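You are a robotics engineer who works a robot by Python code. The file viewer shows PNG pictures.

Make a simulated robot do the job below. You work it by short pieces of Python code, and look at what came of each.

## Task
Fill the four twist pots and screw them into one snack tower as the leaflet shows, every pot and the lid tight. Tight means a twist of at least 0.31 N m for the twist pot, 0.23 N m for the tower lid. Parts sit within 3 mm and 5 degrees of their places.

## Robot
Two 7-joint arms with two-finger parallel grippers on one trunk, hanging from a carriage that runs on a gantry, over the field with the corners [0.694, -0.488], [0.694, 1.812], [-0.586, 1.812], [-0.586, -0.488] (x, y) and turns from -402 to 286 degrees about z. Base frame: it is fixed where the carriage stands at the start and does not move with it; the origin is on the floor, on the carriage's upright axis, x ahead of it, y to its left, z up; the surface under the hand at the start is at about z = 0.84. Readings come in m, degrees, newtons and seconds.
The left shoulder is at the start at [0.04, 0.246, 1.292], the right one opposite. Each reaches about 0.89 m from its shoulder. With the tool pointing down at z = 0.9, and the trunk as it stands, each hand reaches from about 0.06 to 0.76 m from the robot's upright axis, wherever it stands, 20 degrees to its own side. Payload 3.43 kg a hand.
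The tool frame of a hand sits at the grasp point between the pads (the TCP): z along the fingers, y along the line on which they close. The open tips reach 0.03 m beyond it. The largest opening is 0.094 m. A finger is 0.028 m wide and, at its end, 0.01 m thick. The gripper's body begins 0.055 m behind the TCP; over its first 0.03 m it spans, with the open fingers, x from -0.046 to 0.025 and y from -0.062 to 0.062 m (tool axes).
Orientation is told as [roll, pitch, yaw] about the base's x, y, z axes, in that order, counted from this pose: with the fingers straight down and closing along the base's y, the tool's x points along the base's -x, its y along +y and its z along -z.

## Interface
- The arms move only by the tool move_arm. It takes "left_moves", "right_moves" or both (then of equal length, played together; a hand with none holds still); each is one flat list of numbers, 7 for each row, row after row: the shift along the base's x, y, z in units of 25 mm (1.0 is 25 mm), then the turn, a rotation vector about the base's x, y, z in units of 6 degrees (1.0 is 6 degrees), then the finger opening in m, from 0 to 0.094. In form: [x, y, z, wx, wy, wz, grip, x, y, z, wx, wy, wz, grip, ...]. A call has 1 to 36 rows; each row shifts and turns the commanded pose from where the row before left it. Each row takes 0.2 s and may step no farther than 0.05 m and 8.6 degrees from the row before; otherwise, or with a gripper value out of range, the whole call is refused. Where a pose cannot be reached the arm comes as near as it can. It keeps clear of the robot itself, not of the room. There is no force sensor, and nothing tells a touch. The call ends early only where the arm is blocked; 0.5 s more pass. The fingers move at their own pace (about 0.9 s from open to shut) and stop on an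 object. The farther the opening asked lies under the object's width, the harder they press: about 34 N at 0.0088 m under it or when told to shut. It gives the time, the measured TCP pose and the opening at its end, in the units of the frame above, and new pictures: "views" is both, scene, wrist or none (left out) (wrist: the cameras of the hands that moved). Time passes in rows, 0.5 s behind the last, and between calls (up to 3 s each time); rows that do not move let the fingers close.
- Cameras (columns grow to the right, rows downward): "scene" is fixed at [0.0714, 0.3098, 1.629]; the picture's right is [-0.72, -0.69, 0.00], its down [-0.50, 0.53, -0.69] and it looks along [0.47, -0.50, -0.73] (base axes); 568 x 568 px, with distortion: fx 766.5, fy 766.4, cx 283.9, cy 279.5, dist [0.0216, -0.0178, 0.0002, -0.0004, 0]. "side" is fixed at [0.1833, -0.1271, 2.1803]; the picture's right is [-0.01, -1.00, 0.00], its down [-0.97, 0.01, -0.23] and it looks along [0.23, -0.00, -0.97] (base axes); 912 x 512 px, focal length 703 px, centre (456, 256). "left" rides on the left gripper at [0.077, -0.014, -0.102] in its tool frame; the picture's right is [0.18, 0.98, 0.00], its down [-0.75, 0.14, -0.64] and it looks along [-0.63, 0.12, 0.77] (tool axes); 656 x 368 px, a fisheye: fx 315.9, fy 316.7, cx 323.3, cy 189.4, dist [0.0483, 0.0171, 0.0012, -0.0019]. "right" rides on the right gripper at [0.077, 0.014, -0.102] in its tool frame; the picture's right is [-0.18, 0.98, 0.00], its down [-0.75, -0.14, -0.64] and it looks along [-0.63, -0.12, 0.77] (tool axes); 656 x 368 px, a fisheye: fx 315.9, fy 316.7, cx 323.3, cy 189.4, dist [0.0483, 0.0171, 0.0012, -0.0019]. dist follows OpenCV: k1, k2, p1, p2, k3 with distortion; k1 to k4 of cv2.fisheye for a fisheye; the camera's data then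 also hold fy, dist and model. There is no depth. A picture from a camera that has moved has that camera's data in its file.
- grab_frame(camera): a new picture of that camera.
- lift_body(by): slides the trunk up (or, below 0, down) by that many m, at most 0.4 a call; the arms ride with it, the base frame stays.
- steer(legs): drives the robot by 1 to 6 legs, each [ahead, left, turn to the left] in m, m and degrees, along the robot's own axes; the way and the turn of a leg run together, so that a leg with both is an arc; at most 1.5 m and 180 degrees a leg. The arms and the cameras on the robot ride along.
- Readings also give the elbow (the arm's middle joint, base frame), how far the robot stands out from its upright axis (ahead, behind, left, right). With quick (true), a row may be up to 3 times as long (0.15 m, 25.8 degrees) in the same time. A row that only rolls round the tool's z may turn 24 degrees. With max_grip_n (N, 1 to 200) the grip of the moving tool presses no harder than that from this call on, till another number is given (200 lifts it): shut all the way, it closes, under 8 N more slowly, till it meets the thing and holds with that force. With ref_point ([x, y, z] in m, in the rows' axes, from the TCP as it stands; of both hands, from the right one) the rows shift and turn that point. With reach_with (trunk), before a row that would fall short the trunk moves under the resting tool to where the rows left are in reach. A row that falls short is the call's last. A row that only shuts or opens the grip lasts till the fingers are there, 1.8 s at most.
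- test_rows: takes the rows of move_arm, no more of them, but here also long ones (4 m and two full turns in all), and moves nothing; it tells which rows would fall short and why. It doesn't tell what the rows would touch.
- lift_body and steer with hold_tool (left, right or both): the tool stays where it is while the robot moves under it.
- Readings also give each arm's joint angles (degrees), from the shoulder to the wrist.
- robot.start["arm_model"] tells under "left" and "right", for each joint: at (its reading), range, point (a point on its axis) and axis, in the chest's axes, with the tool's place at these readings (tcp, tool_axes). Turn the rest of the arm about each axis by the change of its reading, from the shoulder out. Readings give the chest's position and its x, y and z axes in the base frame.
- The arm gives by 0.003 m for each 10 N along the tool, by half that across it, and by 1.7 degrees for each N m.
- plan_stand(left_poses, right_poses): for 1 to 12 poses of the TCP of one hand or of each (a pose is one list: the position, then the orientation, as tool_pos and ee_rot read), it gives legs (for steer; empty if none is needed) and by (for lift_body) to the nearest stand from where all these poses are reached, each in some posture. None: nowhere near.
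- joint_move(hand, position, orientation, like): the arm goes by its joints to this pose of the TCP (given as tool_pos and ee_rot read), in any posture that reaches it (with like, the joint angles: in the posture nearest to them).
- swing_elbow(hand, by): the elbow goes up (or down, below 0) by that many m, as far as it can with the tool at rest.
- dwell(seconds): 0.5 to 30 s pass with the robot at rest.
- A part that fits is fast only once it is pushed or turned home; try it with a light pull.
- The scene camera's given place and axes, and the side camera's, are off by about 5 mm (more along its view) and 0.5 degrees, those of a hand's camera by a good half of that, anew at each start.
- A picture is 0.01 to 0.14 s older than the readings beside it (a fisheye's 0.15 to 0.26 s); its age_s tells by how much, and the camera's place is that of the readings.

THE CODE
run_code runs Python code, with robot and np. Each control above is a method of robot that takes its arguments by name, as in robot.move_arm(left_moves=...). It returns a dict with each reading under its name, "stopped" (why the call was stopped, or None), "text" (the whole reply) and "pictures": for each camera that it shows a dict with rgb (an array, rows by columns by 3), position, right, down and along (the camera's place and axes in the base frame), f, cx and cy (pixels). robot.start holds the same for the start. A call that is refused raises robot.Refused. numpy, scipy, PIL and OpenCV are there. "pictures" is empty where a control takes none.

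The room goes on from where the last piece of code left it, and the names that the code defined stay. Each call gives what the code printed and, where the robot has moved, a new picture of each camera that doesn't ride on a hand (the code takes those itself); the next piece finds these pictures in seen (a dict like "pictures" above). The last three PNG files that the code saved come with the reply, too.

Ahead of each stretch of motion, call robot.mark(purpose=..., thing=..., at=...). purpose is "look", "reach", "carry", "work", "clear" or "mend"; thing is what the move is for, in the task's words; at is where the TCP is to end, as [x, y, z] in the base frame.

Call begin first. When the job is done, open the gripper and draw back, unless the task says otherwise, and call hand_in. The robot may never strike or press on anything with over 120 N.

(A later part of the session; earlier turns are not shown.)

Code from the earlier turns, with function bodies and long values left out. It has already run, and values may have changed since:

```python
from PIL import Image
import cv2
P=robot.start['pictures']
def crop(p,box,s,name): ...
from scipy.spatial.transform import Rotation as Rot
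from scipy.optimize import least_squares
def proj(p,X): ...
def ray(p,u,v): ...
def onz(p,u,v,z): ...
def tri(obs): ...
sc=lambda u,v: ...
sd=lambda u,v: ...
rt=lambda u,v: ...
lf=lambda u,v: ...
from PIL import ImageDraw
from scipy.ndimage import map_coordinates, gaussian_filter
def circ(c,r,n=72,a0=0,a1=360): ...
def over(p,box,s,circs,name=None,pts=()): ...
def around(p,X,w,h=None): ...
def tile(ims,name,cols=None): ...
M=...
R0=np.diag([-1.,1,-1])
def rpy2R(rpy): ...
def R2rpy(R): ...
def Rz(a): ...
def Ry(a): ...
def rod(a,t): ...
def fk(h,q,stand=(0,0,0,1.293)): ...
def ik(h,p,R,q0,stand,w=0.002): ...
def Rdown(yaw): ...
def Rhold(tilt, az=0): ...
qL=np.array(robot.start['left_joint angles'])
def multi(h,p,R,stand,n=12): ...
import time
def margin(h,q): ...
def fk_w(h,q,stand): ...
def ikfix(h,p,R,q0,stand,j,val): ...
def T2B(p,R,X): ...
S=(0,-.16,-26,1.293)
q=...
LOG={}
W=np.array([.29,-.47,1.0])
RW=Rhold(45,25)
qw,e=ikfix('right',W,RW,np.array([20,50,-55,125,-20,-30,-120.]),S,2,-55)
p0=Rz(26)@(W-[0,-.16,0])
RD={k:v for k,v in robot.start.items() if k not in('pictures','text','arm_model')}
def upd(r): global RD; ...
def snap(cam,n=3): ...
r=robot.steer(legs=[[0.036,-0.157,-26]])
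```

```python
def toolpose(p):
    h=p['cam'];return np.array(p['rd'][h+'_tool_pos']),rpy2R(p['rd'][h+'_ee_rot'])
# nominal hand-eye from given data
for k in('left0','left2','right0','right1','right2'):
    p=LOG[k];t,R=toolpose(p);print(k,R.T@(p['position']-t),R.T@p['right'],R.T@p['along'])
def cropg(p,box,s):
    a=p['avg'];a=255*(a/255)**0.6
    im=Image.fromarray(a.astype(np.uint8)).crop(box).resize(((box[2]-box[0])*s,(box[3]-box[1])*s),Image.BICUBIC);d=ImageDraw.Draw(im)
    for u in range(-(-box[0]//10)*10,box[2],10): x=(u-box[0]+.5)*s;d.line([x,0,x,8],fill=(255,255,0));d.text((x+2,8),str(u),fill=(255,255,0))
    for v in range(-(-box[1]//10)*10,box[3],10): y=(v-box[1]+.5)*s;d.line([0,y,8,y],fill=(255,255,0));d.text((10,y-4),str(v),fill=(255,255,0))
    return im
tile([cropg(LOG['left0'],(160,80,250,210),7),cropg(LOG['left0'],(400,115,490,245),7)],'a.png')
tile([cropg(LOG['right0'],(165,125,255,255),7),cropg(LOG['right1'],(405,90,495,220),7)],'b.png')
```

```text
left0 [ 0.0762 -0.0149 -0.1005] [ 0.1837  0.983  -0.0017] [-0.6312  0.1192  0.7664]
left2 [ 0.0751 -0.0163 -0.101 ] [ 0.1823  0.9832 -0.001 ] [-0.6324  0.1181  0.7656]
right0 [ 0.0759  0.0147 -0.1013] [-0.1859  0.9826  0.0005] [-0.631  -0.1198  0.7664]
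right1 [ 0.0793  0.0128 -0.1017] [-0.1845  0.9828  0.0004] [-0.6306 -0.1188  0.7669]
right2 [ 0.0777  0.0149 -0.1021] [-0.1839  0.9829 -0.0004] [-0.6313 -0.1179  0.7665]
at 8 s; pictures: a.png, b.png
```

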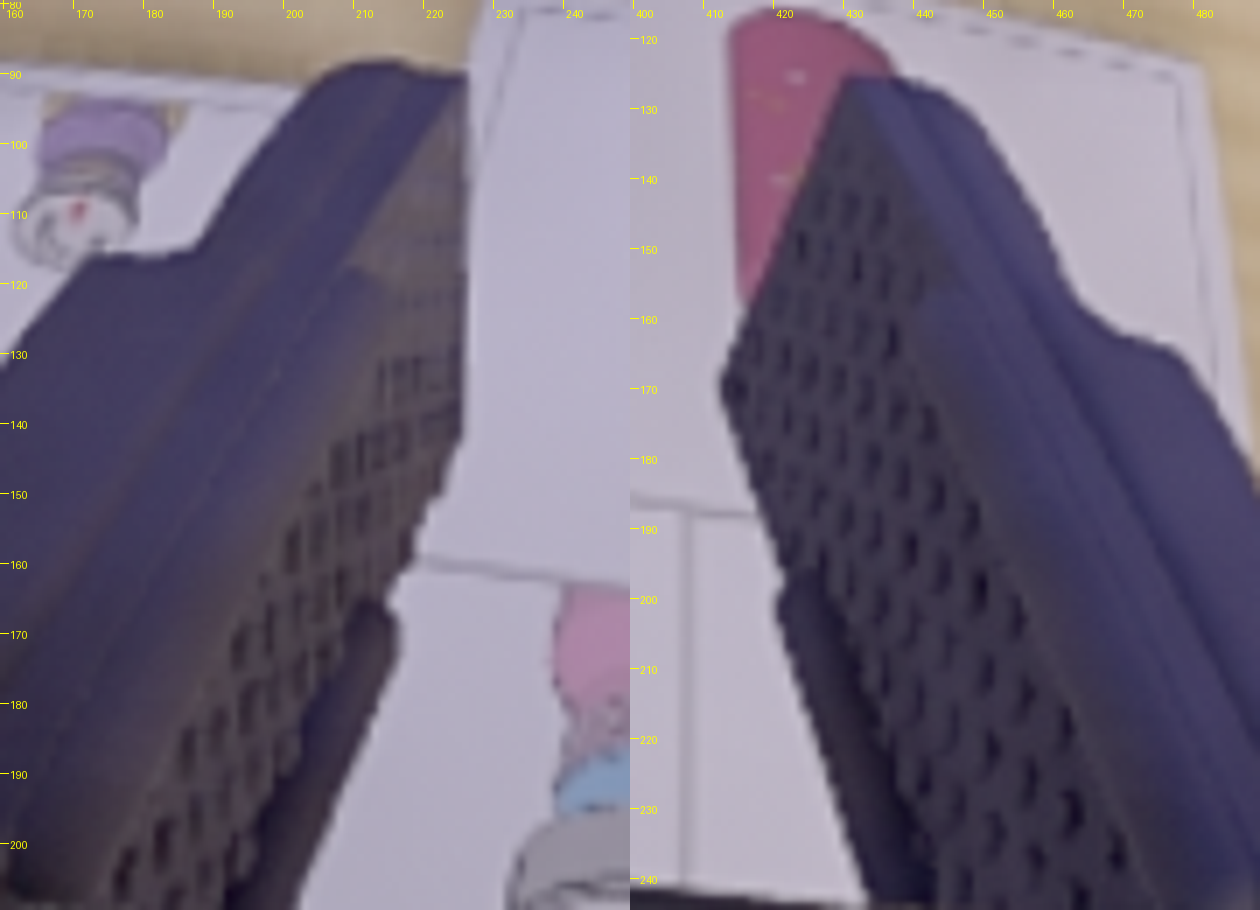

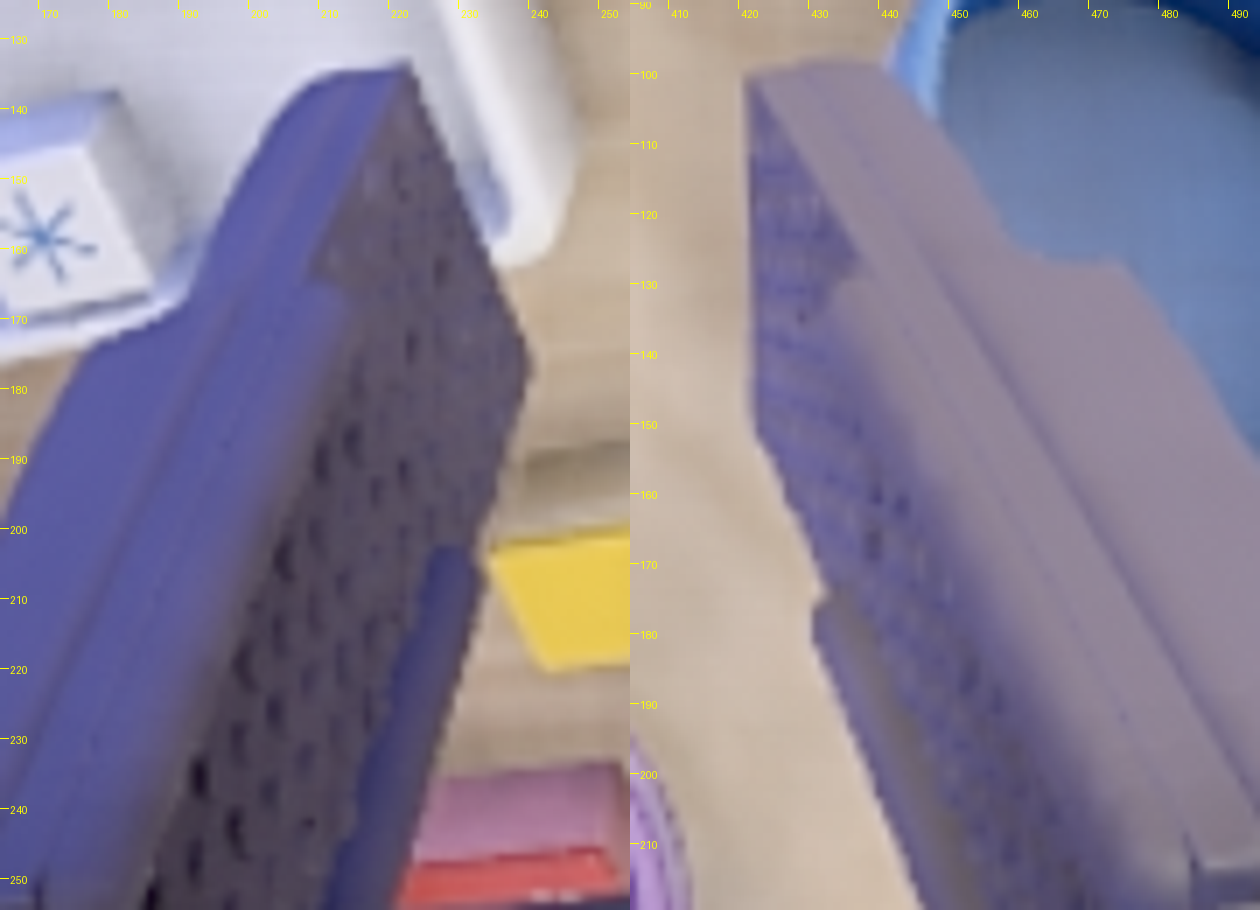

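```python
import copy
def orth(right,along):
    a=np.array(along,float);a/=np.linalg.norm(a);r=np.array(right,float);r-=a*(r@a);r/=np.linalg.norm(r);return np.stack([r,np.cross(a,r),a],1)
HE={'left':(np.array([.077,-.014,-.102]),orth([.1835,.983,0],[-.6313,.1185,.7664])),'right':(np.array([.077,.014,-.102]),orth([-.1845,.983,0],[-.631,-.1187,.7666]))}
def rv(v): return Rot.from_rotvec(v).as_matrix()
def est_tool(p):
    # mean of the reading and of the pose implied by the camera data
    if 'tp' in p: return p['tp']
    t,R=toolpose(p);c,C=HE[p['cam']];R2=orth(p['right'],p['along'])@C.T
    Rm=R@rv(.5*Rot.from_matrix(R.T@R2).as_rotvec());t2=p['position']-Rm@c
    p['tp']=((t+t2)/2,Rm);return p['tp']
V={};PR={}
def par(k,val,sig):
    V[k]=np.atleast_1d(np.array(val,float));PR[k]=(V[k].copy(),np.broadcast_to(np.array(sig,float),V[k].shape).copy())
d2r=np.pi/180
par('scene',np.zeros(6),[.004]*3+[.4*d2r]*3);par('side',np.zeros(6),[.004]*3+[.4*d2r]*3)
par('left',np.zeros(6),[.0025]*3+[.3*d2r]*3);par('right',np.zeros(6),[.0025]*3+[.3*d2r]*3)
par('T',.838,.005);par('pad',[.0133,.0295],[.001,.0007])
# dims: neck outer r, inner r, height, skirt r, skirt h
for n,d in dict(blue=(.041,.0382,.051,.041,.0),green=(.037,.0342,.048,.0455,.014),yellow=(.033,.0302,.045,.0415,.014),purple=(.029,.0262,.050,.0375,.014),lid=(.0335,.03,.013,.0335,0),bis=(.023,.02,.016,.023,0),cheese=(.02,.02,.018,.02,0)).items(): par('d_'+n,d,.002)
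for n,c in M.items(): par('p_'+n,c[0][0][:2],.01)
par('s_orange',[.646,-.086,.863,.024],.01);par('s_choc',[.5323,-.1074,.853,.015],.01)
def tool_of(k,V):
    t,R=est_tool(LOG[k]);e=V.get('e_'+k,np.zeros(6));return t+e[:3],rv(e[3:])@R
def cam(k,V=V):
    p=LOG[k];c=p['cam'];e=V[c];q={a:p[a] for a in('f','fy','cx','cy','dist','model','rgb','avg') if a in p}
    if c in HE:
        t,R=tool_of(k,V);pos=t+R@(HE[c][0]+e[:3]);C=R@rv(e[3:])@HE[c][1]
    else:
        pos=P[c]['position']+e[:3];C=rv(e[3:])@orth(P[c]['right'],P[c]['along'])
    q.update(position=pos,right=C[:,0],down=C[:,1],along=C[:,2]);return q
def circles(n,V):
    d=V['d_'+n]
    if n=='blue': return dict(ro=(d[0],d[2]),ri=(d[1],d[2]),base=(d[3],0))
    if n in('green','yellow','purple'): return dict(ro=(d[0],d[2]),ri=(d[1],d[2]),base=(d[3],0),sk=(d[3],d[4]))
    return dict(top=(d[0],d[2]),base=(d[3],0))
def objpose(inst,k,V):
    x=V[inst]
    if inst.startswith('h_'):   # held: offset in the tool frame (x,y,z of base, two tilts)
        t,R=tool_of(HELDPIC.get(k,k),V);return t+R@x[:3],R@rv(np.r_[x[3:5],0])@R0
    return np.r_[x[:2],V['T'][0]+(x[2] if len(x)>2 else 0)],np.eye(3)
HELDPIC={}
def cpts(n,inst,cn,ang,k,V):
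    r,h=circles(n,V)[cn];o,R=objpose(inst,k,V)
    return o+np.stack([r*np.cos(ang),r*np.sin(ang),h+0*ang],1)@R.T
def hidden(X,c,o,R,r,z0,z1):
    s=np.linspace(.004,1,250)[None,:,None]*np.minimum(1,.15/np.linalg.norm(c-X,axis=1))[:,None,None]
    Q=((X[:,None]+s*(c-X)[:,None])-o)@R
    return ((np.hypot(Q[...,0],Q[...,1])<r)&(Q[...,2]>z0)&(Q[...,2]<z1)).any(1)
def finger_hidden(X,c,t,R,op):
    s=np.linspace(0,1,400)[None,:,None];Q=((X[:,None]+s*(c-X)[:,None])-t)@R;x,y,z=Q[...,0],np.abs(Q[...,1]),Q[...,2]
    f=(np.abs(x)<.0175)&(y>op/2-.002)&(y<op/2+.018)&(z<.033)&(z>-.06)
    b=(np.abs(x)<.028)&(y<.066)&(z<-.052)&(z>-.12)
    return (f|b).any(1)
def visible(n,inst,cn,ang,k,V,others=()):
    q=cam(k,V);c=q['position'];X=cpts(n,inst,cn,ang,k,V);o,R=objpose(inst,k,V);d=V['d_'+n]
    nr=np.stack([np.cos(ang),np.sin(ang),0*ang],1)@R.T;v=c-X;v/=np.linalg.norm(v,axis=1)[:,None];face=(nr*v).sum(1)
    ok={'ro':face<-.02,'ri':face>-9,'base':face>.05,'sk':face<-.02,'top':face<-.02}[cn].copy()
    if cn=='sk': ok&=~hidden(X,c,o,R,d[0]+.003,0,d[2]+.002)
    for n2,i2 in others:
        if i2==inst: continue
        o2,R2=objpose(i2,k,V);d2=V['d_'+n2];ok&=~hidden(X,c,o2,R2,d2[0]+.002,0,d2[2]+.002)
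        if d2[4]>.005: ok&=~hidden(X,c,o2,R2,d2[3]+.002,-.002,d2[4]+.002)
    for h in('left','right'):
        rd=LOG[k]['rd'];t,Rt=(tool_of(k,V) if LOG[k]['cam']==h else (np.array(rd[h+'_tool_pos']),rpy2R(rd[h+'_ee_rot'])))
        ok&=~finger_hidden(X,c,t,Rt,rd[h+'_opening'])
    uv=proj(q,X);H,Wd=q['avg'].shape[:2];ok&=(uv[:,0]>4)&(uv[:,0]<Wd-5)&(uv[:,1]>4)&(uv[:,1]<H-5)&((X-c)@q['along']>0)
    return ok
def lab(k):
    p=LOG[k]
    if 'lab' not in p: p['lab']=gaussian_filter(cv2.cvtColor((p['avg']/255).astype(np.float32),cv2.COLOR_RGB2Lab),(.5,.5,0))
    return p['lab']
def edges(k,n,inst,win,others=(),only=None):
    q=cam(k);out=[];L=lab(k)
    for cn in circles(n,V):
        if only and cn not in only: continue
        ang=np.linspace(0,2*np.pi,72,endpoint=False);ang=ang[visible(n,inst,cn,ang,k,V,others)]
        if len(ang)<4: continue
        uv=proj(q,cpts(n,inst,cn,ang,k,V));tg=proj(q,cpts(n,inst,cn,ang+.01,k,V))-uv;tg/=np.linalg.norm(tg,axis=1)[:,None];nr=tg[:,::-1]*[1,-1]
        cen=proj(q,cpts(n,inst,cn,np.linspace(0,6.28,12),k,V)).mean(0);nr*=np.sign(((uv-cen)*nr).sum(1))[:,None]
        s=np.arange(-win-.5,win+.51,.25);G=uv[:,None]+s[None,:,None]*nr[:,None]
        pr=np.stack([np.mean([map_coordinates(L[...,ch],[(G+a*tg[:,None])[...,1],(G+a*tg[:,None])[...,0]],order=1,mode='nearest') for a in(-1,0,1)],0) for ch in range(3)],-1)
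        df=pr[:,4:]-pr[:,:-4];ss=s[2:-2]
        g=np.maximum(df[...,0],0)*2 if cn=='ri' else np.linalg.norm(df*[.6,1,1],axis=-1)
        j=g.argmax(1);ok=(j>0)&(j<len(ss)-1)&(g.max(1)>3.5)
        off=np.array([(lambda w,x:(w*x).sum()/max(w.sum(),1e-9))(np.maximum(g[i]-.7*g[i].max(),0)*(np.abs(ss-ss[j[i]])<1.3),ss) for i in range(len(j))])
        if ok.sum()>3: out.append((k,n,inst,cn,ang[ok],(uv+off[:,None]*nr)[ok],nr[ok]))
    return out
TIPS={'left':[(1,-1,226.3,90),(-1,-1,225.5,142),(1,1,430.3,125.5),(-1,1,412.2,169.5)],'right':[(1,-1,222.8,133.2),(-1,-1,240.5,177.5),(1,1,420.6,100.3),(-1,1,421.8,150.5)]}
PTS=[]  # (picture, point parameter, u, v, sigma)
def addpic(k,sp=.0008,sr=.1):
    if LOG[k]['cam'] in HE and 'e_'+k not in V: par('e_'+k,np.zeros(6),[sp]*3+[sr*d2r]*3)
def resid(V,E,free,tips=True):
    r=[];cams={}
    def C(k):
        if k not in cams: cams[k]=cam(k,V)
        return cams[k]
    for k,n,inst,cn,ang,uv,nr in E:
        x=((proj(C(k),cpts(n,inst,cn,ang,k,V))-uv)*nr).sum(1)
        x=np.sign(x)*np.sqrt(.25*np.log1p(x*x/.25))   # robust
        r.append(x/1.0)
    if tips:
        for h in TIPS:
            t,R=tool_of(h+'0',V);X=T2B(t,R,[(a*V['pad'][0],b*.047,V['pad'][1]) for a,b,u,v in TIPS[h]])
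            r.append(((proj(C(h+'0'),X)-np.array(TIPS[h])[:,2:])/.6).ravel())
        for k,s,u,v,sg in PTS: r.append((proj(C(k),V[s][:3])[0]-[u,v])/sg)
    for k in free: r.append((V[k]-PR[k][0])/PR[k][1])
    return np.concatenate(r)
def solve(E,free=None,tips=True,nf=8):
    free=list(free or V);x0=np.concatenate([(V[k]-PR[k][0])/PR[k][1] for k in free])
    def un(x):
        W=dict(V);i=0
        for k in free: n=len(V[k]);W[k]=PR[k][0]+x[i:i+n]*PR[k][1];i+=n
        return W
    s=least_squares(lambda x:resid(un(x),E,free,tips),x0,max_nfev=nf);V.update(un(s.x))
    cov=np.linalg.inv(s.jac.T@s.jac);i=0;SD={}
    for k in free: n=len(V[k]);SD[k]=np.sqrt(np.diag(cov))[i:i+n]*PR[k][1];i+=n
    return SD
def showfit(k,objs,E=(),box=None,s=2,gam=.8):
    q=cam(k);H,Wd=q['avg'].shape[:2];box=box or (0,0,Wd,H)
    im=Image.fromarray((255*(q['avg']/255)**gam).astype(np.uint8)).crop(box);im=im.resize((im.width*s,im.height*s),Image.BICUBIC);d=ImageDraw.Draw(im)
    for n,inst in objs:
        for cn in circles(n,V):
            ang=np.linspace(0,2*np.pi,90);ang=ang[visible(n,inst,cn,ang,k,V,objs)]
            if len(ang):
                for u in (proj(q,cpts(n,inst,cn,ang,k,V))-box[:2]+.5)*s: d.ellipse([u[0]-1,u[1]-1,u[0]+1,u[1]+1],fill=(255,0,0))
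    for e in E:
        if e[0]==k:
            for u in (e[5]-box[:2]+.5)*s: d.point(list(u),fill=(0,255,255))
    return im
for k in('left0','left2','right0','right1','right2'): addpic(k)
ALL=[(n,'p_'+n) for n in M]
PICS={'scene0':ALL,'side2':[o for o in ALL if o[0] in('blue','green','purple','cheese')],'side1':[o for o in ALL if o[0] in('yellow','lid','bis')],'right0':ALL,'right1':ALL,'right2':ALL}
PTS=[('scene0','s_orange',110+263/4-.5,200+403/4-.5,.5),('side0','s_orange',345+449/5-.5,140+197/5-.5,.5),('left0','s_orange',128.5,25,.7),
('scene0','s_choc',110+551/4-.5,200+572/4-.5,.5),('side0','s_choc',345+503/5-.5,140+485/5-.5,.5),('right0','s_choc',485,83.5,.7),('right1','s_choc',407,56.3,.7)]
t0=time.time()
solve([],nf=5)
for win in(3.5,2,1.5):
    E=[e for k,ob in PICS.items() for n,i in ob for e in edges(k,n,i,win,ob)]
    SD=solve(E,nf=6)
print(time.time()-t0)
for k in V: print(k,V[k],SD[k])
showfit('right1',ALL,E).save('a.png');showfit('right0',ALL,E).save('b.png');showfit('scene0',ALL,E,(110,200,450,500),4).save('c.png')
```

```text
31.062390327453613
scene [ 0.0005  0.0034  0.0018 -0.0018  0.0018 -0.0012] [0.0019 0.0019 0.002  0.0017 0.0021 0.002 ]
side [-0.0009  0.0011  0.0047  0.0001 -0.0005  0.0013] [0.0032 0.0031 0.0024 0.0023 0.0024 0.002 ]
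left [-0.0059 -0.0007  0.0033 -0.0001 -0.001   0.0028] [0.0006 0.0006 0.0008 0.0033 0.0039 0.0028]
right [-0.0003 -0.0003  0.0016 -0.0022  0.0003 -0.0032] [0.0004 0.0003 0.0007 0.0015 0.0018 0.0018]
T [0.8385] [0.0011]
pad [0.0135 0.0289] [0.0001 0.0006]
d_blue [ 0.0405  0.0378  0.0535  0.0402 -0.    ] [0.0002 0.0001 0.0004 0.0002 0.002 ]
d_green [0.0369 0.0336 0.0496 0.0453 0.0131] [0.0002 0.0001 0.0005 0.0002 0.0014]
d_yellow [0.0329 0.0297 0.0464 0.0411 0.0145] [0.0002 0.0001 0.0003 0.0002 0.001 ]
d_purple [0.0283 0.0258 0.0524 0.0375 0.0129] [0.0002 0.0001 0.0003 0.0002 0.001 ]
d_lid [ 0.0334  0.03    0.014   0.0334 -0.    ] [0.0003 0.002  0.0007 0.0003 0.002 ]
d_bis [0.0235 0.02   0.0169 0.0237 0.    ] [0.0003 0.002  0.0007 0.0003 0.002 ]
d_cheese [0.0203 0.02   0.0179 0.0195 0.    ] [0.0002 0.002  0.0005 0.0003 0.002 ]
p_blue [ 0.5264 -0.1953] [0.0007 0.0006]
p_green [ 0.487  -0.3823] [0.0007 0.0006]
p_yellow [0.4169 0.0017] [0.0007 0.0008]
p_purple [ 0.3957 -0.181 ] [0.0006 0.0006]
p_lid [ 0.5429 -0.0319] [0.0008 0.0008]
p_bis [0.5511 0.0421] [0.0009 0.0009]
p_cheese [ 0.4021 -0.269 ] [0.0006 0.0006]
s_orange [ 0.6477 -0.0851  0.8634  0.024 ] [0.0014 0.0011 0.0021 0.01  ]
s_choc [ 0.5318 -0.1059  0.8541  0.015 ] [0.0009 0.0008 0.0015 0.01  ]
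e_left0 [-0.0002  0.     -0.      0.0001  0.0003 -0.0002] [0.0008 0.0008 0.0008 0.0017 0.0017 0.0017]
e_left2 [ 0. -0. -0. -0.  0. -0.] [0.0008 0.0008 0.0008 0.0017 0.0017 0.0017]
e_right0 [ 0.0001  0.0005 -0.      0.0005 -0.0005  0.0004] [0.0006 0.0006 0.0006 0.0015 0.0016 0.0012]
e_right1 [-0.0001 -0.0015 -0.0003 -0.0006  0.0006 -0.0018] [0.0006 0.0006 0.0006 0.0015 0.0016 0.0012]
e_right2 [ 0.0002  0.0007  0.0001  0.0005 -0.0008  0.0015] [0.0006 0.0007 0.0007 0.0014 0.0016 0.0012]
at 8 s; pictures: a.png, b.png, c.png
```

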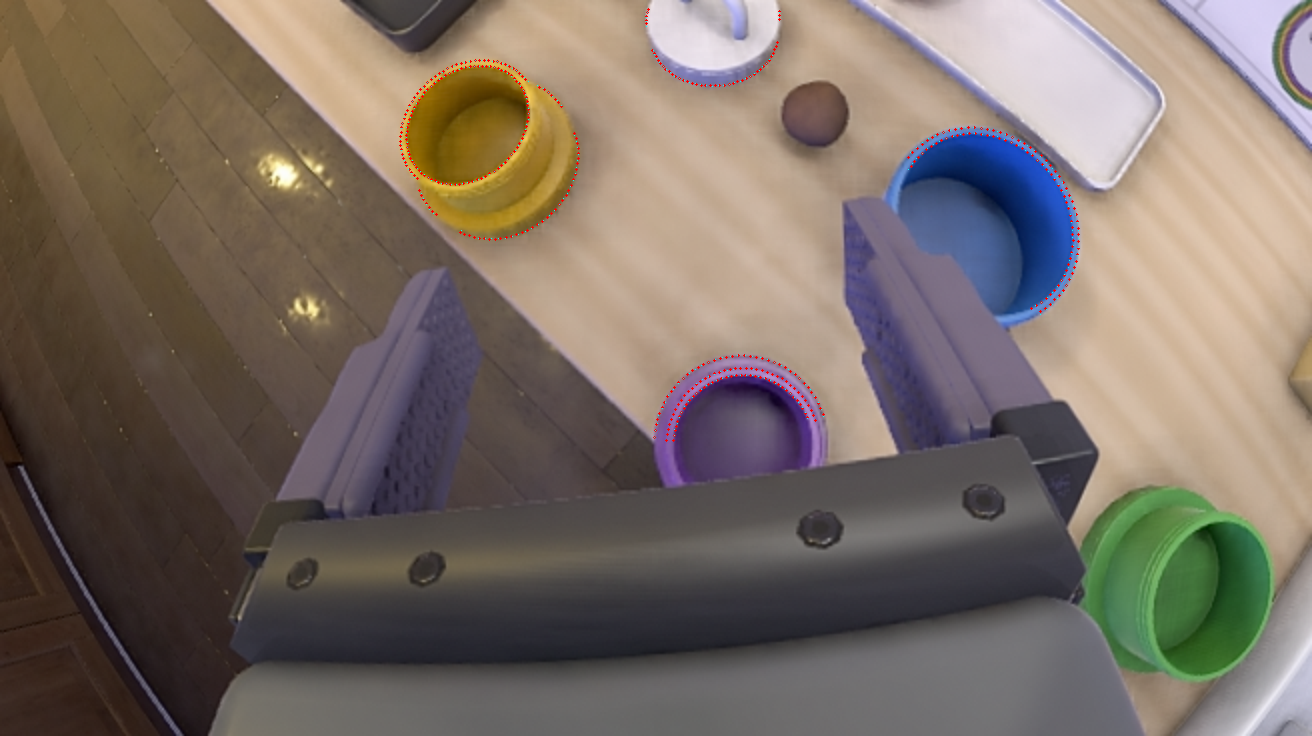

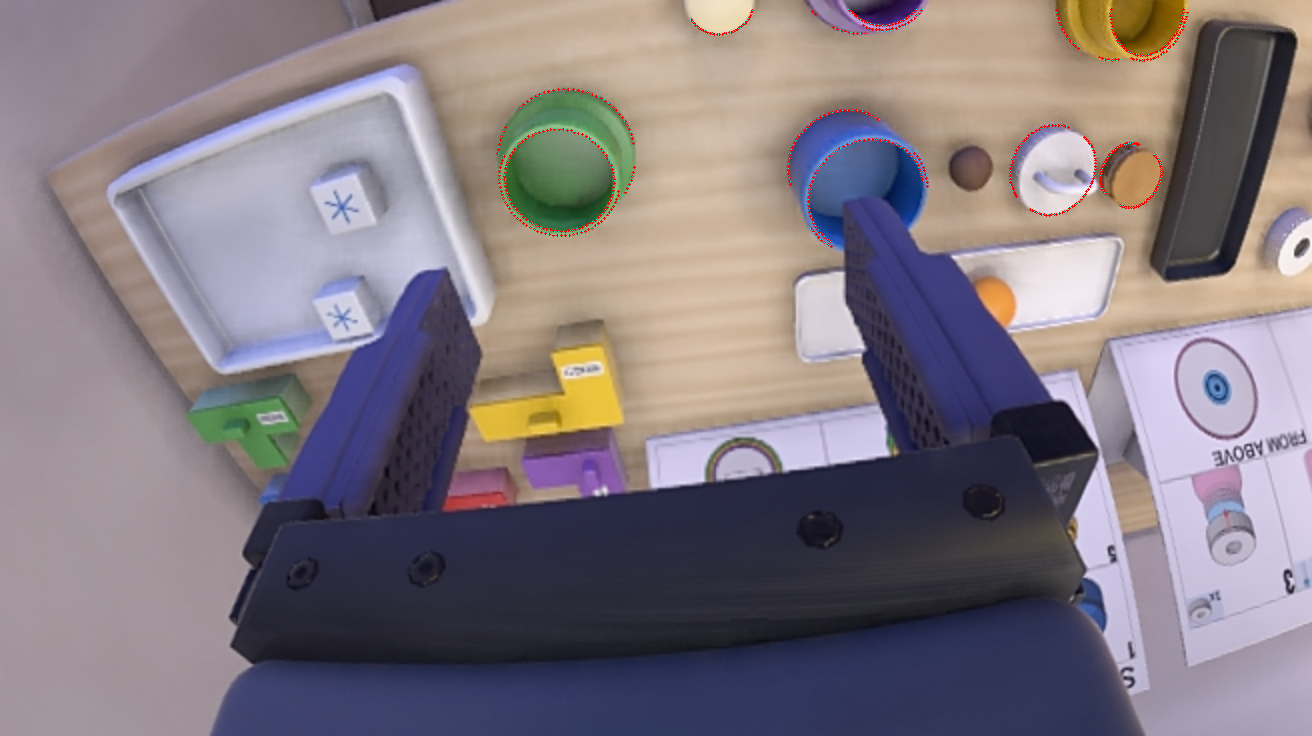

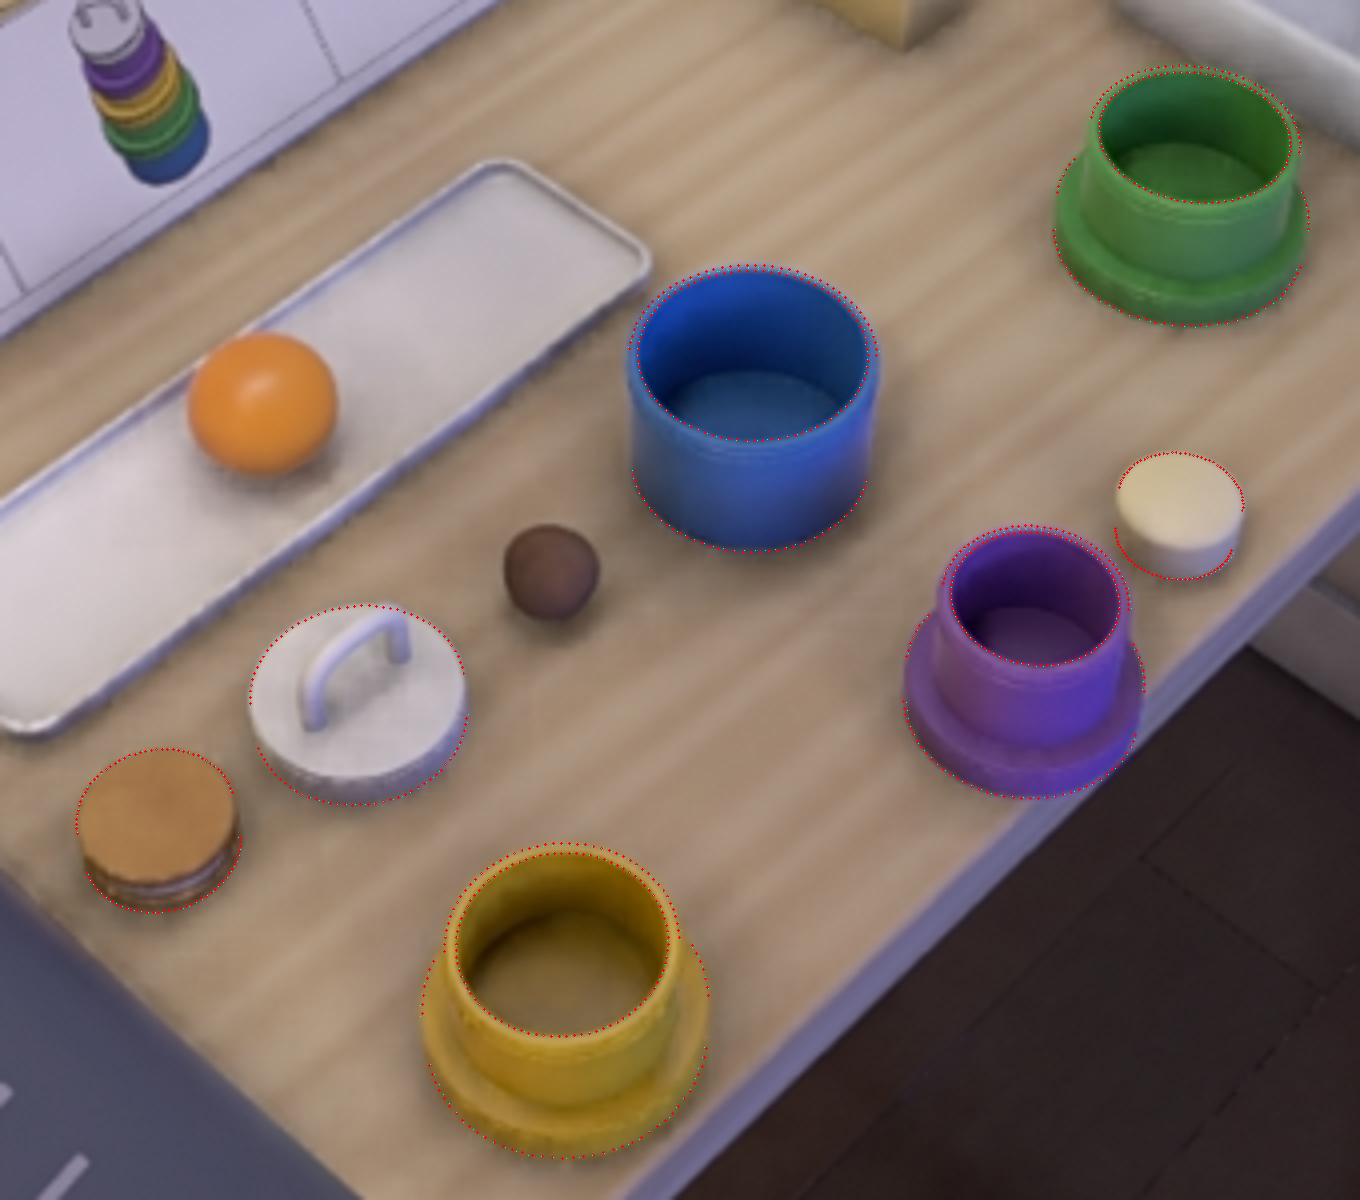

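```python
from scipy.interpolate import PchipInterpolator
CMD={}
for h,k in(('left','left2'),('right','right2')):
    t,R=tool_of(k,V);CMD[h]=[t.copy(),R.copy(),.094]
print(CMD)
def mkrows(h,wps,v=.04,w=7.5,nmin=2,ease=True,start=None):
    p0,Ra,g0=start or CMD[h]
    Ps=[p0]+[np.array(x[0],float) for x in wps];Rs=[Ra]+[x[1] for x in wps];Gs=[g0]+[x[2] for x in wps]
    s=[0];rvs=[np.zeros(3)]
    for i in range(1,len(Ps)):
        a=np.degrees(Rot.from_matrix(Rs[i]@Rs[i-1].T).magnitude());vv=wps[i-1][3] if len(wps[i-1])>3 else v
        s.append(s[-1]+max(np.linalg.norm(Ps[i]-Ps[i-1])/vv,a/w,.3));rvs.append(Rot.from_matrix(Rs[i]@Ra.T).as_rotvec())
    s=np.array(s);Y=np.c_[np.array(Ps),np.array(rvs)]
    if len(s)>2: f=PchipInterpolator(s,Y)
    else: f=lambda t:Y[0]+(Y[1]-Y[0])*(np.array(t)/s[-1])[:,None]
    n=max(nmin,int(np.ceil(s[-1]+(1.3 if ease else 0))))
    while True:
        wt=np.ones(n)
        if ease and n>=3: wt[0]=wt[-1]=.45
        if ease and n>=7: wt[0]=wt[-1]=.35;wt[1]=wt[-2]=.8
        t=np.r_[0,np.cumsum(wt)]/wt.sum()*s[-1];Z=f(t);G=np.interp(t,s,Gs)
        Rr=Rot.from_rotvec(Z[:,3:]);dr=(Rr[1:]*Rr[:-1].inv()).as_rotvec(degrees=True);dp=np.diff(Z[:,:3],axis=0)
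        if np.linalg.norm(dp,axis=1).max()<.049 and np.linalg.norm(dr,axis=1).max()<8.5: break
        n+=1
    rows=np.c_[dp/.025,dr/6,np.clip(G[1:],0,.094)]
    return rows,[Ps[-1].copy(),Rs[-1].copy(),Gs[-1]],Z
def report(r,hs=('left','right')):
    print('t',r['time'],'stopped',r['stopped'])
    for h in hs:
        e=Rot.from_matrix(rpy2R(r[h+'_ee_rot'])@CMD[h][1].T).as_rotvec(degrees=True)
        print(h,r[h+'_tool_pos'],r[h+'_ee_rot'],'open',r[h+'_opening'],'| err mm',((r[h+'_tool_pos']-CMD[h][0])*1000).round(1),'deg',e.round(2),'| q',r[h+'_joint angles'],'elbow',r[h+'_elbow'])
def run(rows,ends,**kw):
    n=max(len(x) for x in rows.values());a={}
    for h,x in rows.items():
        x=np.array(x,float)
        if len(x)<n: x=np.r_[x,np.tile(np.r_[np.zeros(6),x[-1,6]],(n-len(x),1))]
        a[h+'_moves']=[float(round(u,5)) for u in x.ravel()]
    r=robot.move_arm(**a,**kw);upd(r)
    for h in ends: CMD[h]=ends[h]
    report(r,list(rows))
    extra=[l for l in r['text'].split('\n') if not any(l.startswith(k) for k in RD)]
    if extra: print('NOTE',extra)
    return r
def mv(h,wps,v=.04,w=7.5,nmin=2,ease=True,**kw):
    rows,end,_=mkrows(h,wps,v,w,nmin,ease);return run({h:rows},{h:end},**kw)
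def test(h,wps,**kw):
    rows,end,_=mkrows(h,wps,**kw);r=robot.test_rows(**{h+'_moves':[float(u) for u in rows.ravel()]});print(len(rows),r['text'])
def grip(h,g,N=None,**kw):
    if N: kw['max_grip_n']=N
    return run({h:[[0,0,0,0,0,0,g]]},{h:[CMD[h][0],CMD[h][1],g]},**kw)
def mark(p,t,at): robot.mark(purpose=p,thing=t,at=[float(round(x,4)) for x in at])
def look(h,k,name='a.png',objs=(),n=3):
    LOG[k]=snap(h,n);addpic(k)
    if h in CMD: LOG[k]['cmd']=copy.deepcopy(CMD[h])
    if name: showfit(k,objs).save(name)
O=np.array([.6475,-.085,.887])
wp=[(O+[0,-.02,.13],Rdown(-33),.08),(O+[0,0,.06],Rdown(-35),.075)]
test('left',wp)
mark('reach','mandarin',O)
r=mv('left',wp)
look('left','left3',objs=ALL)
```

```text
{'left': [array([ 0.636 , -0.2509,  1.1981]), array([[-0.9007,  0.4344, -0.0016],
       [ 0.4344,  0.9007, -0.0007],
       [ 0.0011, -0.0014, -1.    ]]), 0.094], 'right': [array([ 0.2923, -0.4677,  1.0003]), array([[ 0.6414,  0.4258,  0.6382],
       [ 0.2992, -0.9048,  0.303 ],
       [ 0.7064, -0.0034, -0.7078]]), 0.094]}
9 every row is in reach
t 10.0 stopped None
left [0.646, -0.087, 0.9475] [-0.1, 0.0, -35.0] open 0.0746 | err mm [-1.5 -2.   0.5] deg [-0.08  0.06 -0.  ] | q [101.2, 41.9, -125.2, 81.5, -63.6, 12.2, 120.7] elbow [0.4734, 0.1149, 1.3278]
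at 10 s; pictures: scene, side, a.png
```

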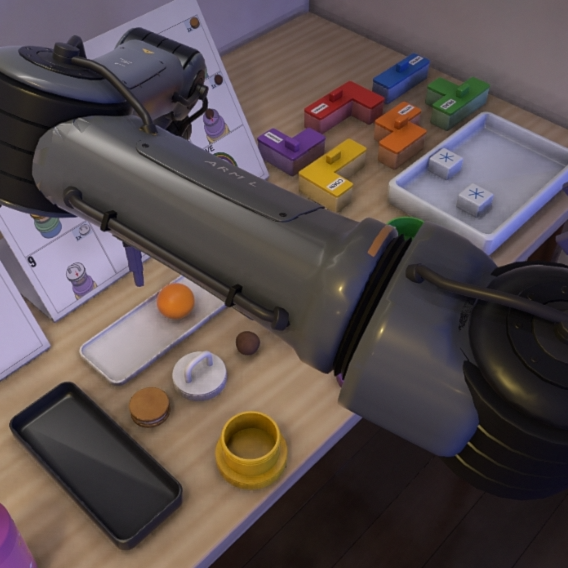

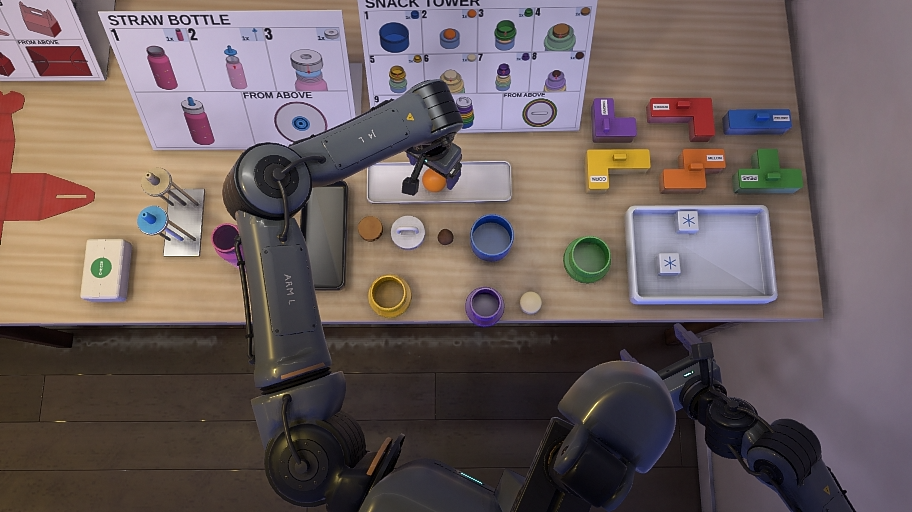

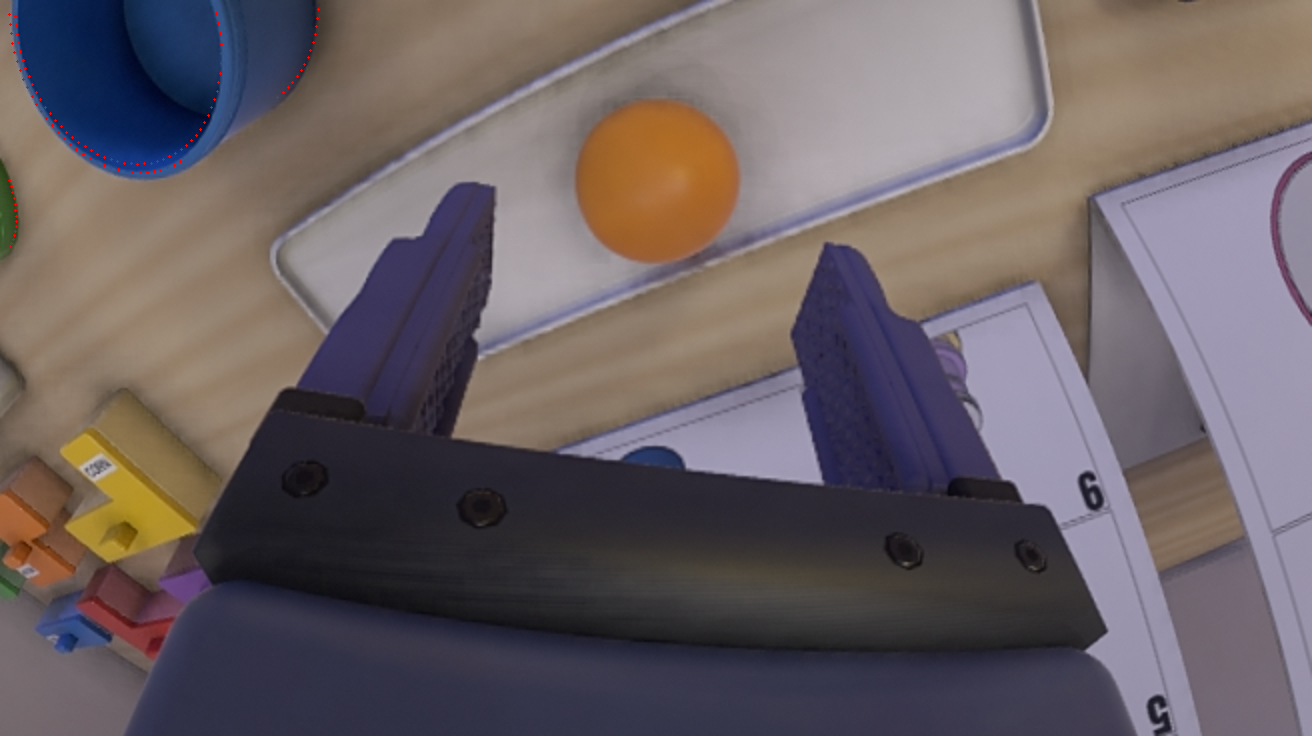

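```python
PTS+=[('left3','s_orange',657/2-.5,181/2-.5,.5),('left2','s_orange',894/2-.5,8/2-.5,1.5)]
PICS['left3']=[('blue','p_blue')]
def refit(keys,free,wins=(4,2,1.5),E0=None):
    for win in wins:
        En=[e for k in keys for n,i in PICS[k] for e in edges(k,n,i,win,PICS[k])]
        SD=solve((E0 or [])+En,free,nf=6)
    return En,SD
En,SD=refit(['left3'],['left','e_left3','e_left0','e_left2','s_orange','pad'])
E+=En
for k in SD: print(k,V[k],SD[k])
t,R=tool_of('left3',V);print(t,R2rpy(R),t-CMD['left'][0],est_tool(LOG['left3'])[0]-CMD['left'][0])
q=cam('left3');a=np.arccos(ray(q,287.5,90)@ray(q,369.3,90))/2;print('r',np.sin(a)*np.linalg.norm(V['s_orange'][:3]-q['position']),proj(q,V['s_orange'][:3]))
a=np.arccos(ray(q,328,49.5)@ray(q,328,130.5))/2;print('r',np.sin(a)*np.linalg.norm(V['s_orange'][:3]-q['position']))
showfit('left3',ALL,En).save('a.png')
```

```text
left [-0.006  -0.0003  0.0028  0.0009  0.0016  0.0056] [0.0005 0.0004 0.0005 0.0022 0.0033 0.0022]
e_left3 [-0.001   0.0012  0.0002  0.0003  0.0003 -0.0016] [0.0003 0.0004 0.0006 0.0016 0.0016 0.0016]
e_left0 [ 0.0001  0.0001 -0.      0.0002 -0.0002  0.0002] [0.0007 0.0008 0.0008 0.0016 0.0017 0.0017]
e_left2 [-0.0003  0.0002  0.      0.0004  0.0005  0.0002] [0.0008 0.0008 0.0008 0.0017 0.0017 0.0017]
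s_orange [ 0.6471 -0.0853  0.8635  0.024 ] [0.0008 0.0005 0.0015 0.01  ]
pad [0.0135 0.0289] [0.0001 0.0002]
[ 0.6451 -0.0859  0.9475] [ -0.0888   0.0231 -35.04  ] [-0.0024 -0.0009  0.0005] [-0.0014 -0.0021  0.0003]
r 0.024946427093623467 [[328.1407  90.2082]]
r 0.024796751463221904
at 10 s; pictures: a.png
```

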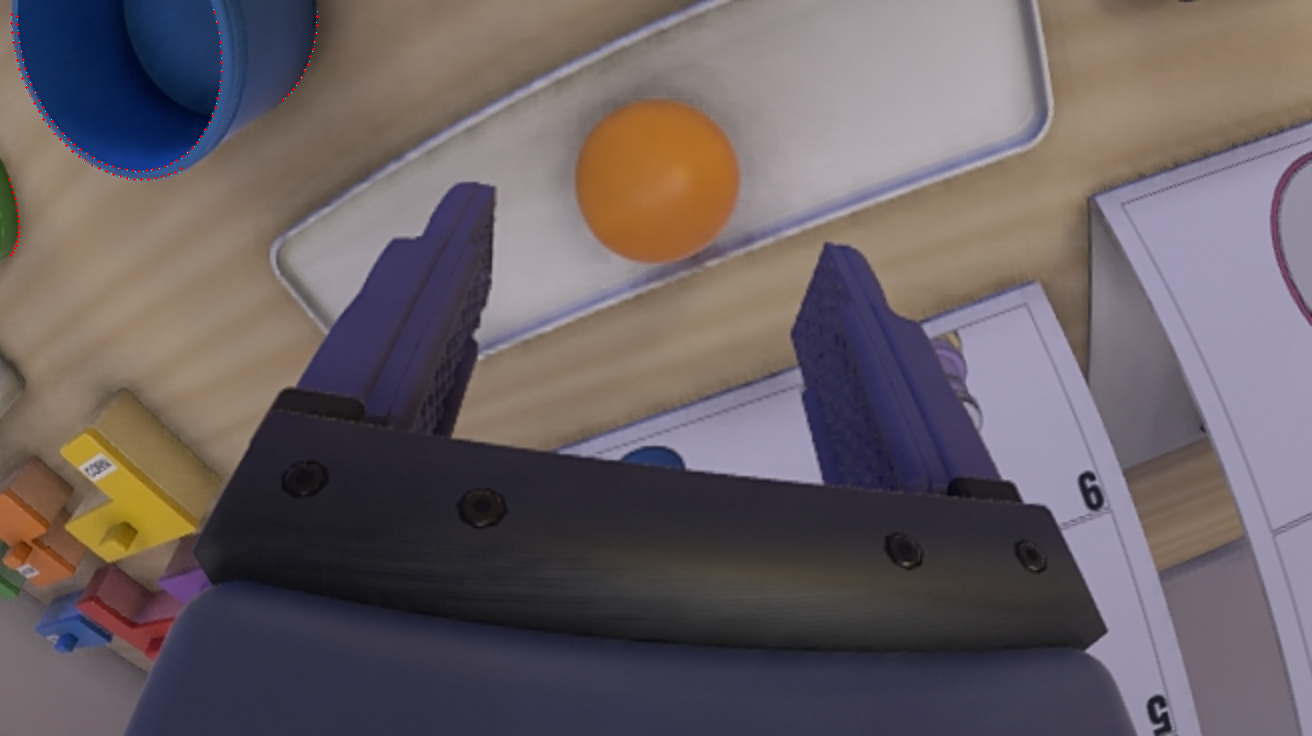

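```python
def rebase(h,k):
    t,R=tool_of(k,V);CMD[h][0]=t.copy()
rebase('left','left3')
O=np.array([.6471,-.0853,.8872])
r=mv('left',[(O,Rdown(-35),.066)],v=.025)
r=grip('left',0,8)
look('left','left4',objs=[])
```

```text
t 11.5 stopped None
left [0.6491, -0.0855, 0.889] [-0.2, -0.3, -34.9] open 0.0711 | err mm [ 2.  -0.2  1.8] deg [-0.34 -0.13  0.1 ] | q [93.7, 39.9, -125.0, 76.2, -58.4, 10.2, 119.1] elbow [0.4806, 0.102, 1.2943]
t 13.7 stopped None
left [0.6495, -0.0853, 0.8887] [-0.2, 0.1, -35.0] open 0.0506 | err mm [2.4 0.  1.5] deg [-0.11  0.2   0.  ] | q [93.6, 39.6, -125.0, 75.7, -58.7, 10.4, 119.0] elbow [0.4787, 0.1022, 1.2962]
at 14 s; pictures: scene, side, a.png
```

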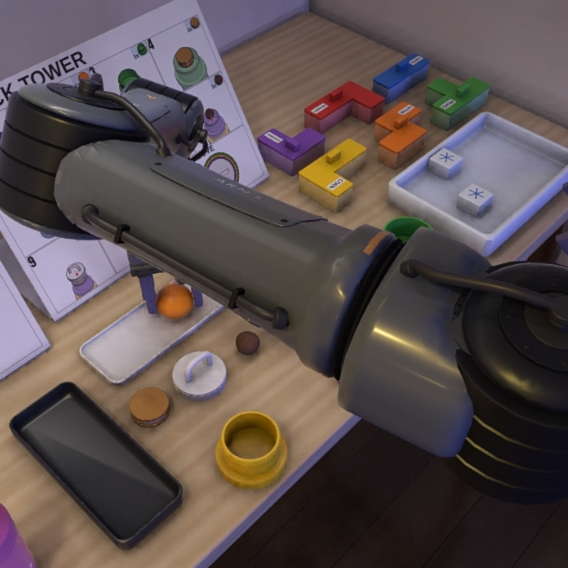

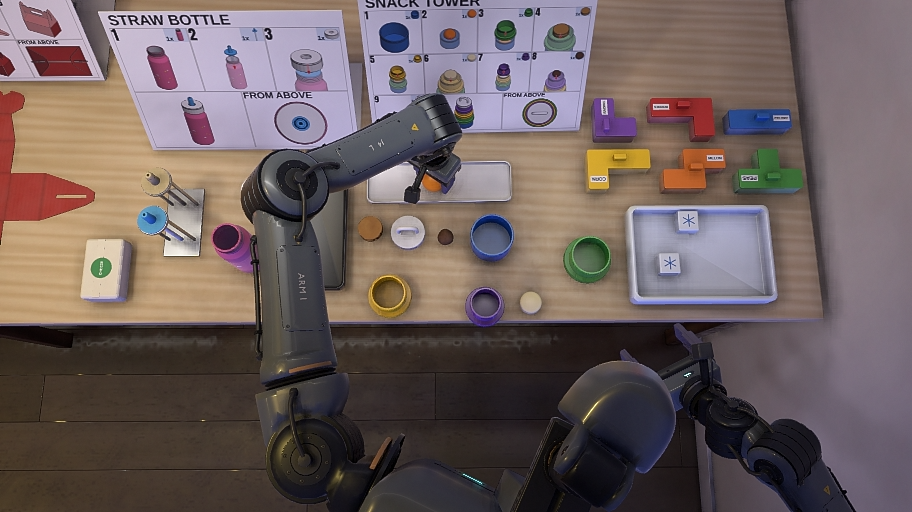

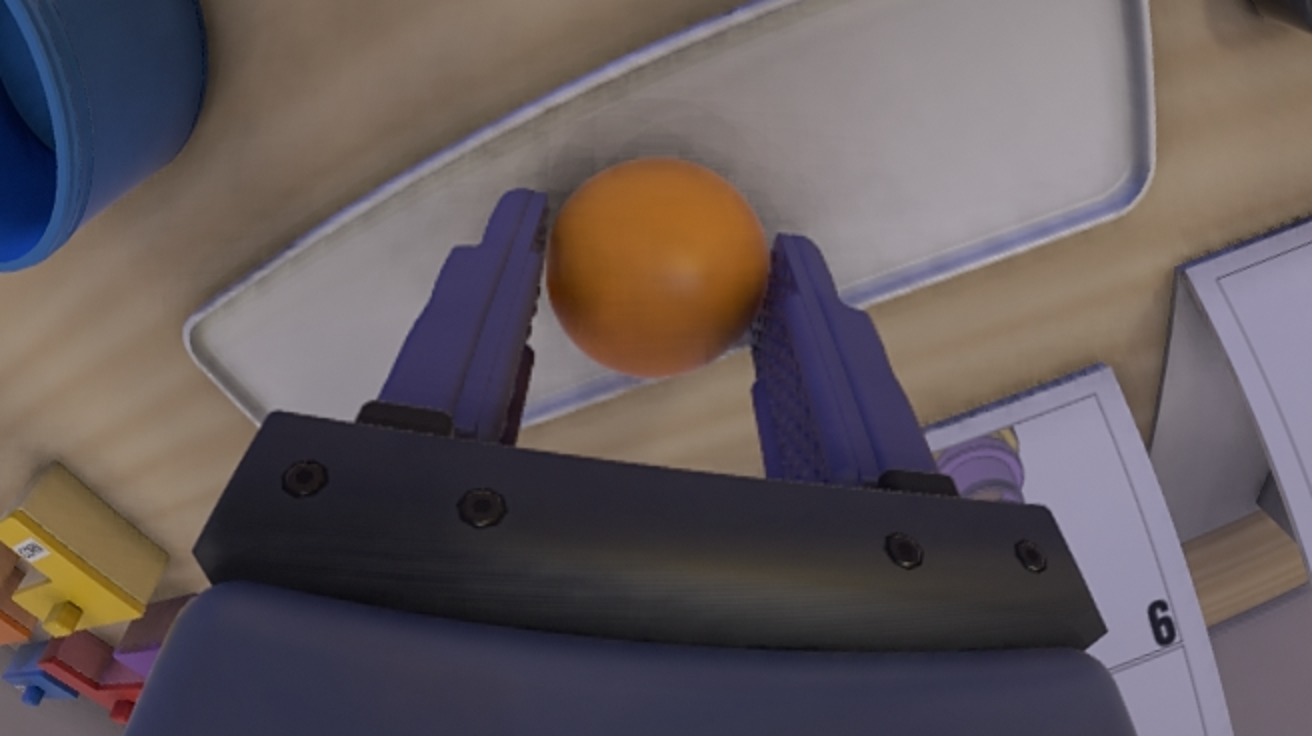

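```python
B=np.r_[V['p_blue'],.9245]
mark('carry','mandarin',B)
p=CMD['left'][0]
r=mv('left',[(p+[-.005,-.005,.045],Rdown(-35),0),(p*[.5,.5,0]+B*[.5,.5,0]+[0,0,.968],Rdown(-36),0),(B+[.003,.003,.033],Rdown(-37),0),(B,Rdown(-37),0,.018)],v=.035)
look('left','left5',objs=ALL)
```

```text
t 16.2 stopped None
left [0.5282, -0.1931, 0.9248] [0.1, 0.1, -36.9] open 0.0506 | err mm [1.8 2.2 0.3] deg [0.14 0.02 0.1 ] | q [96.2, 33.0, -118.9, 96.7, -64.2, 2.2, 141.7] elbow [0.4824, 0.0579, 1.3149]
at 16 s; pictures: scene, side, a.png
```

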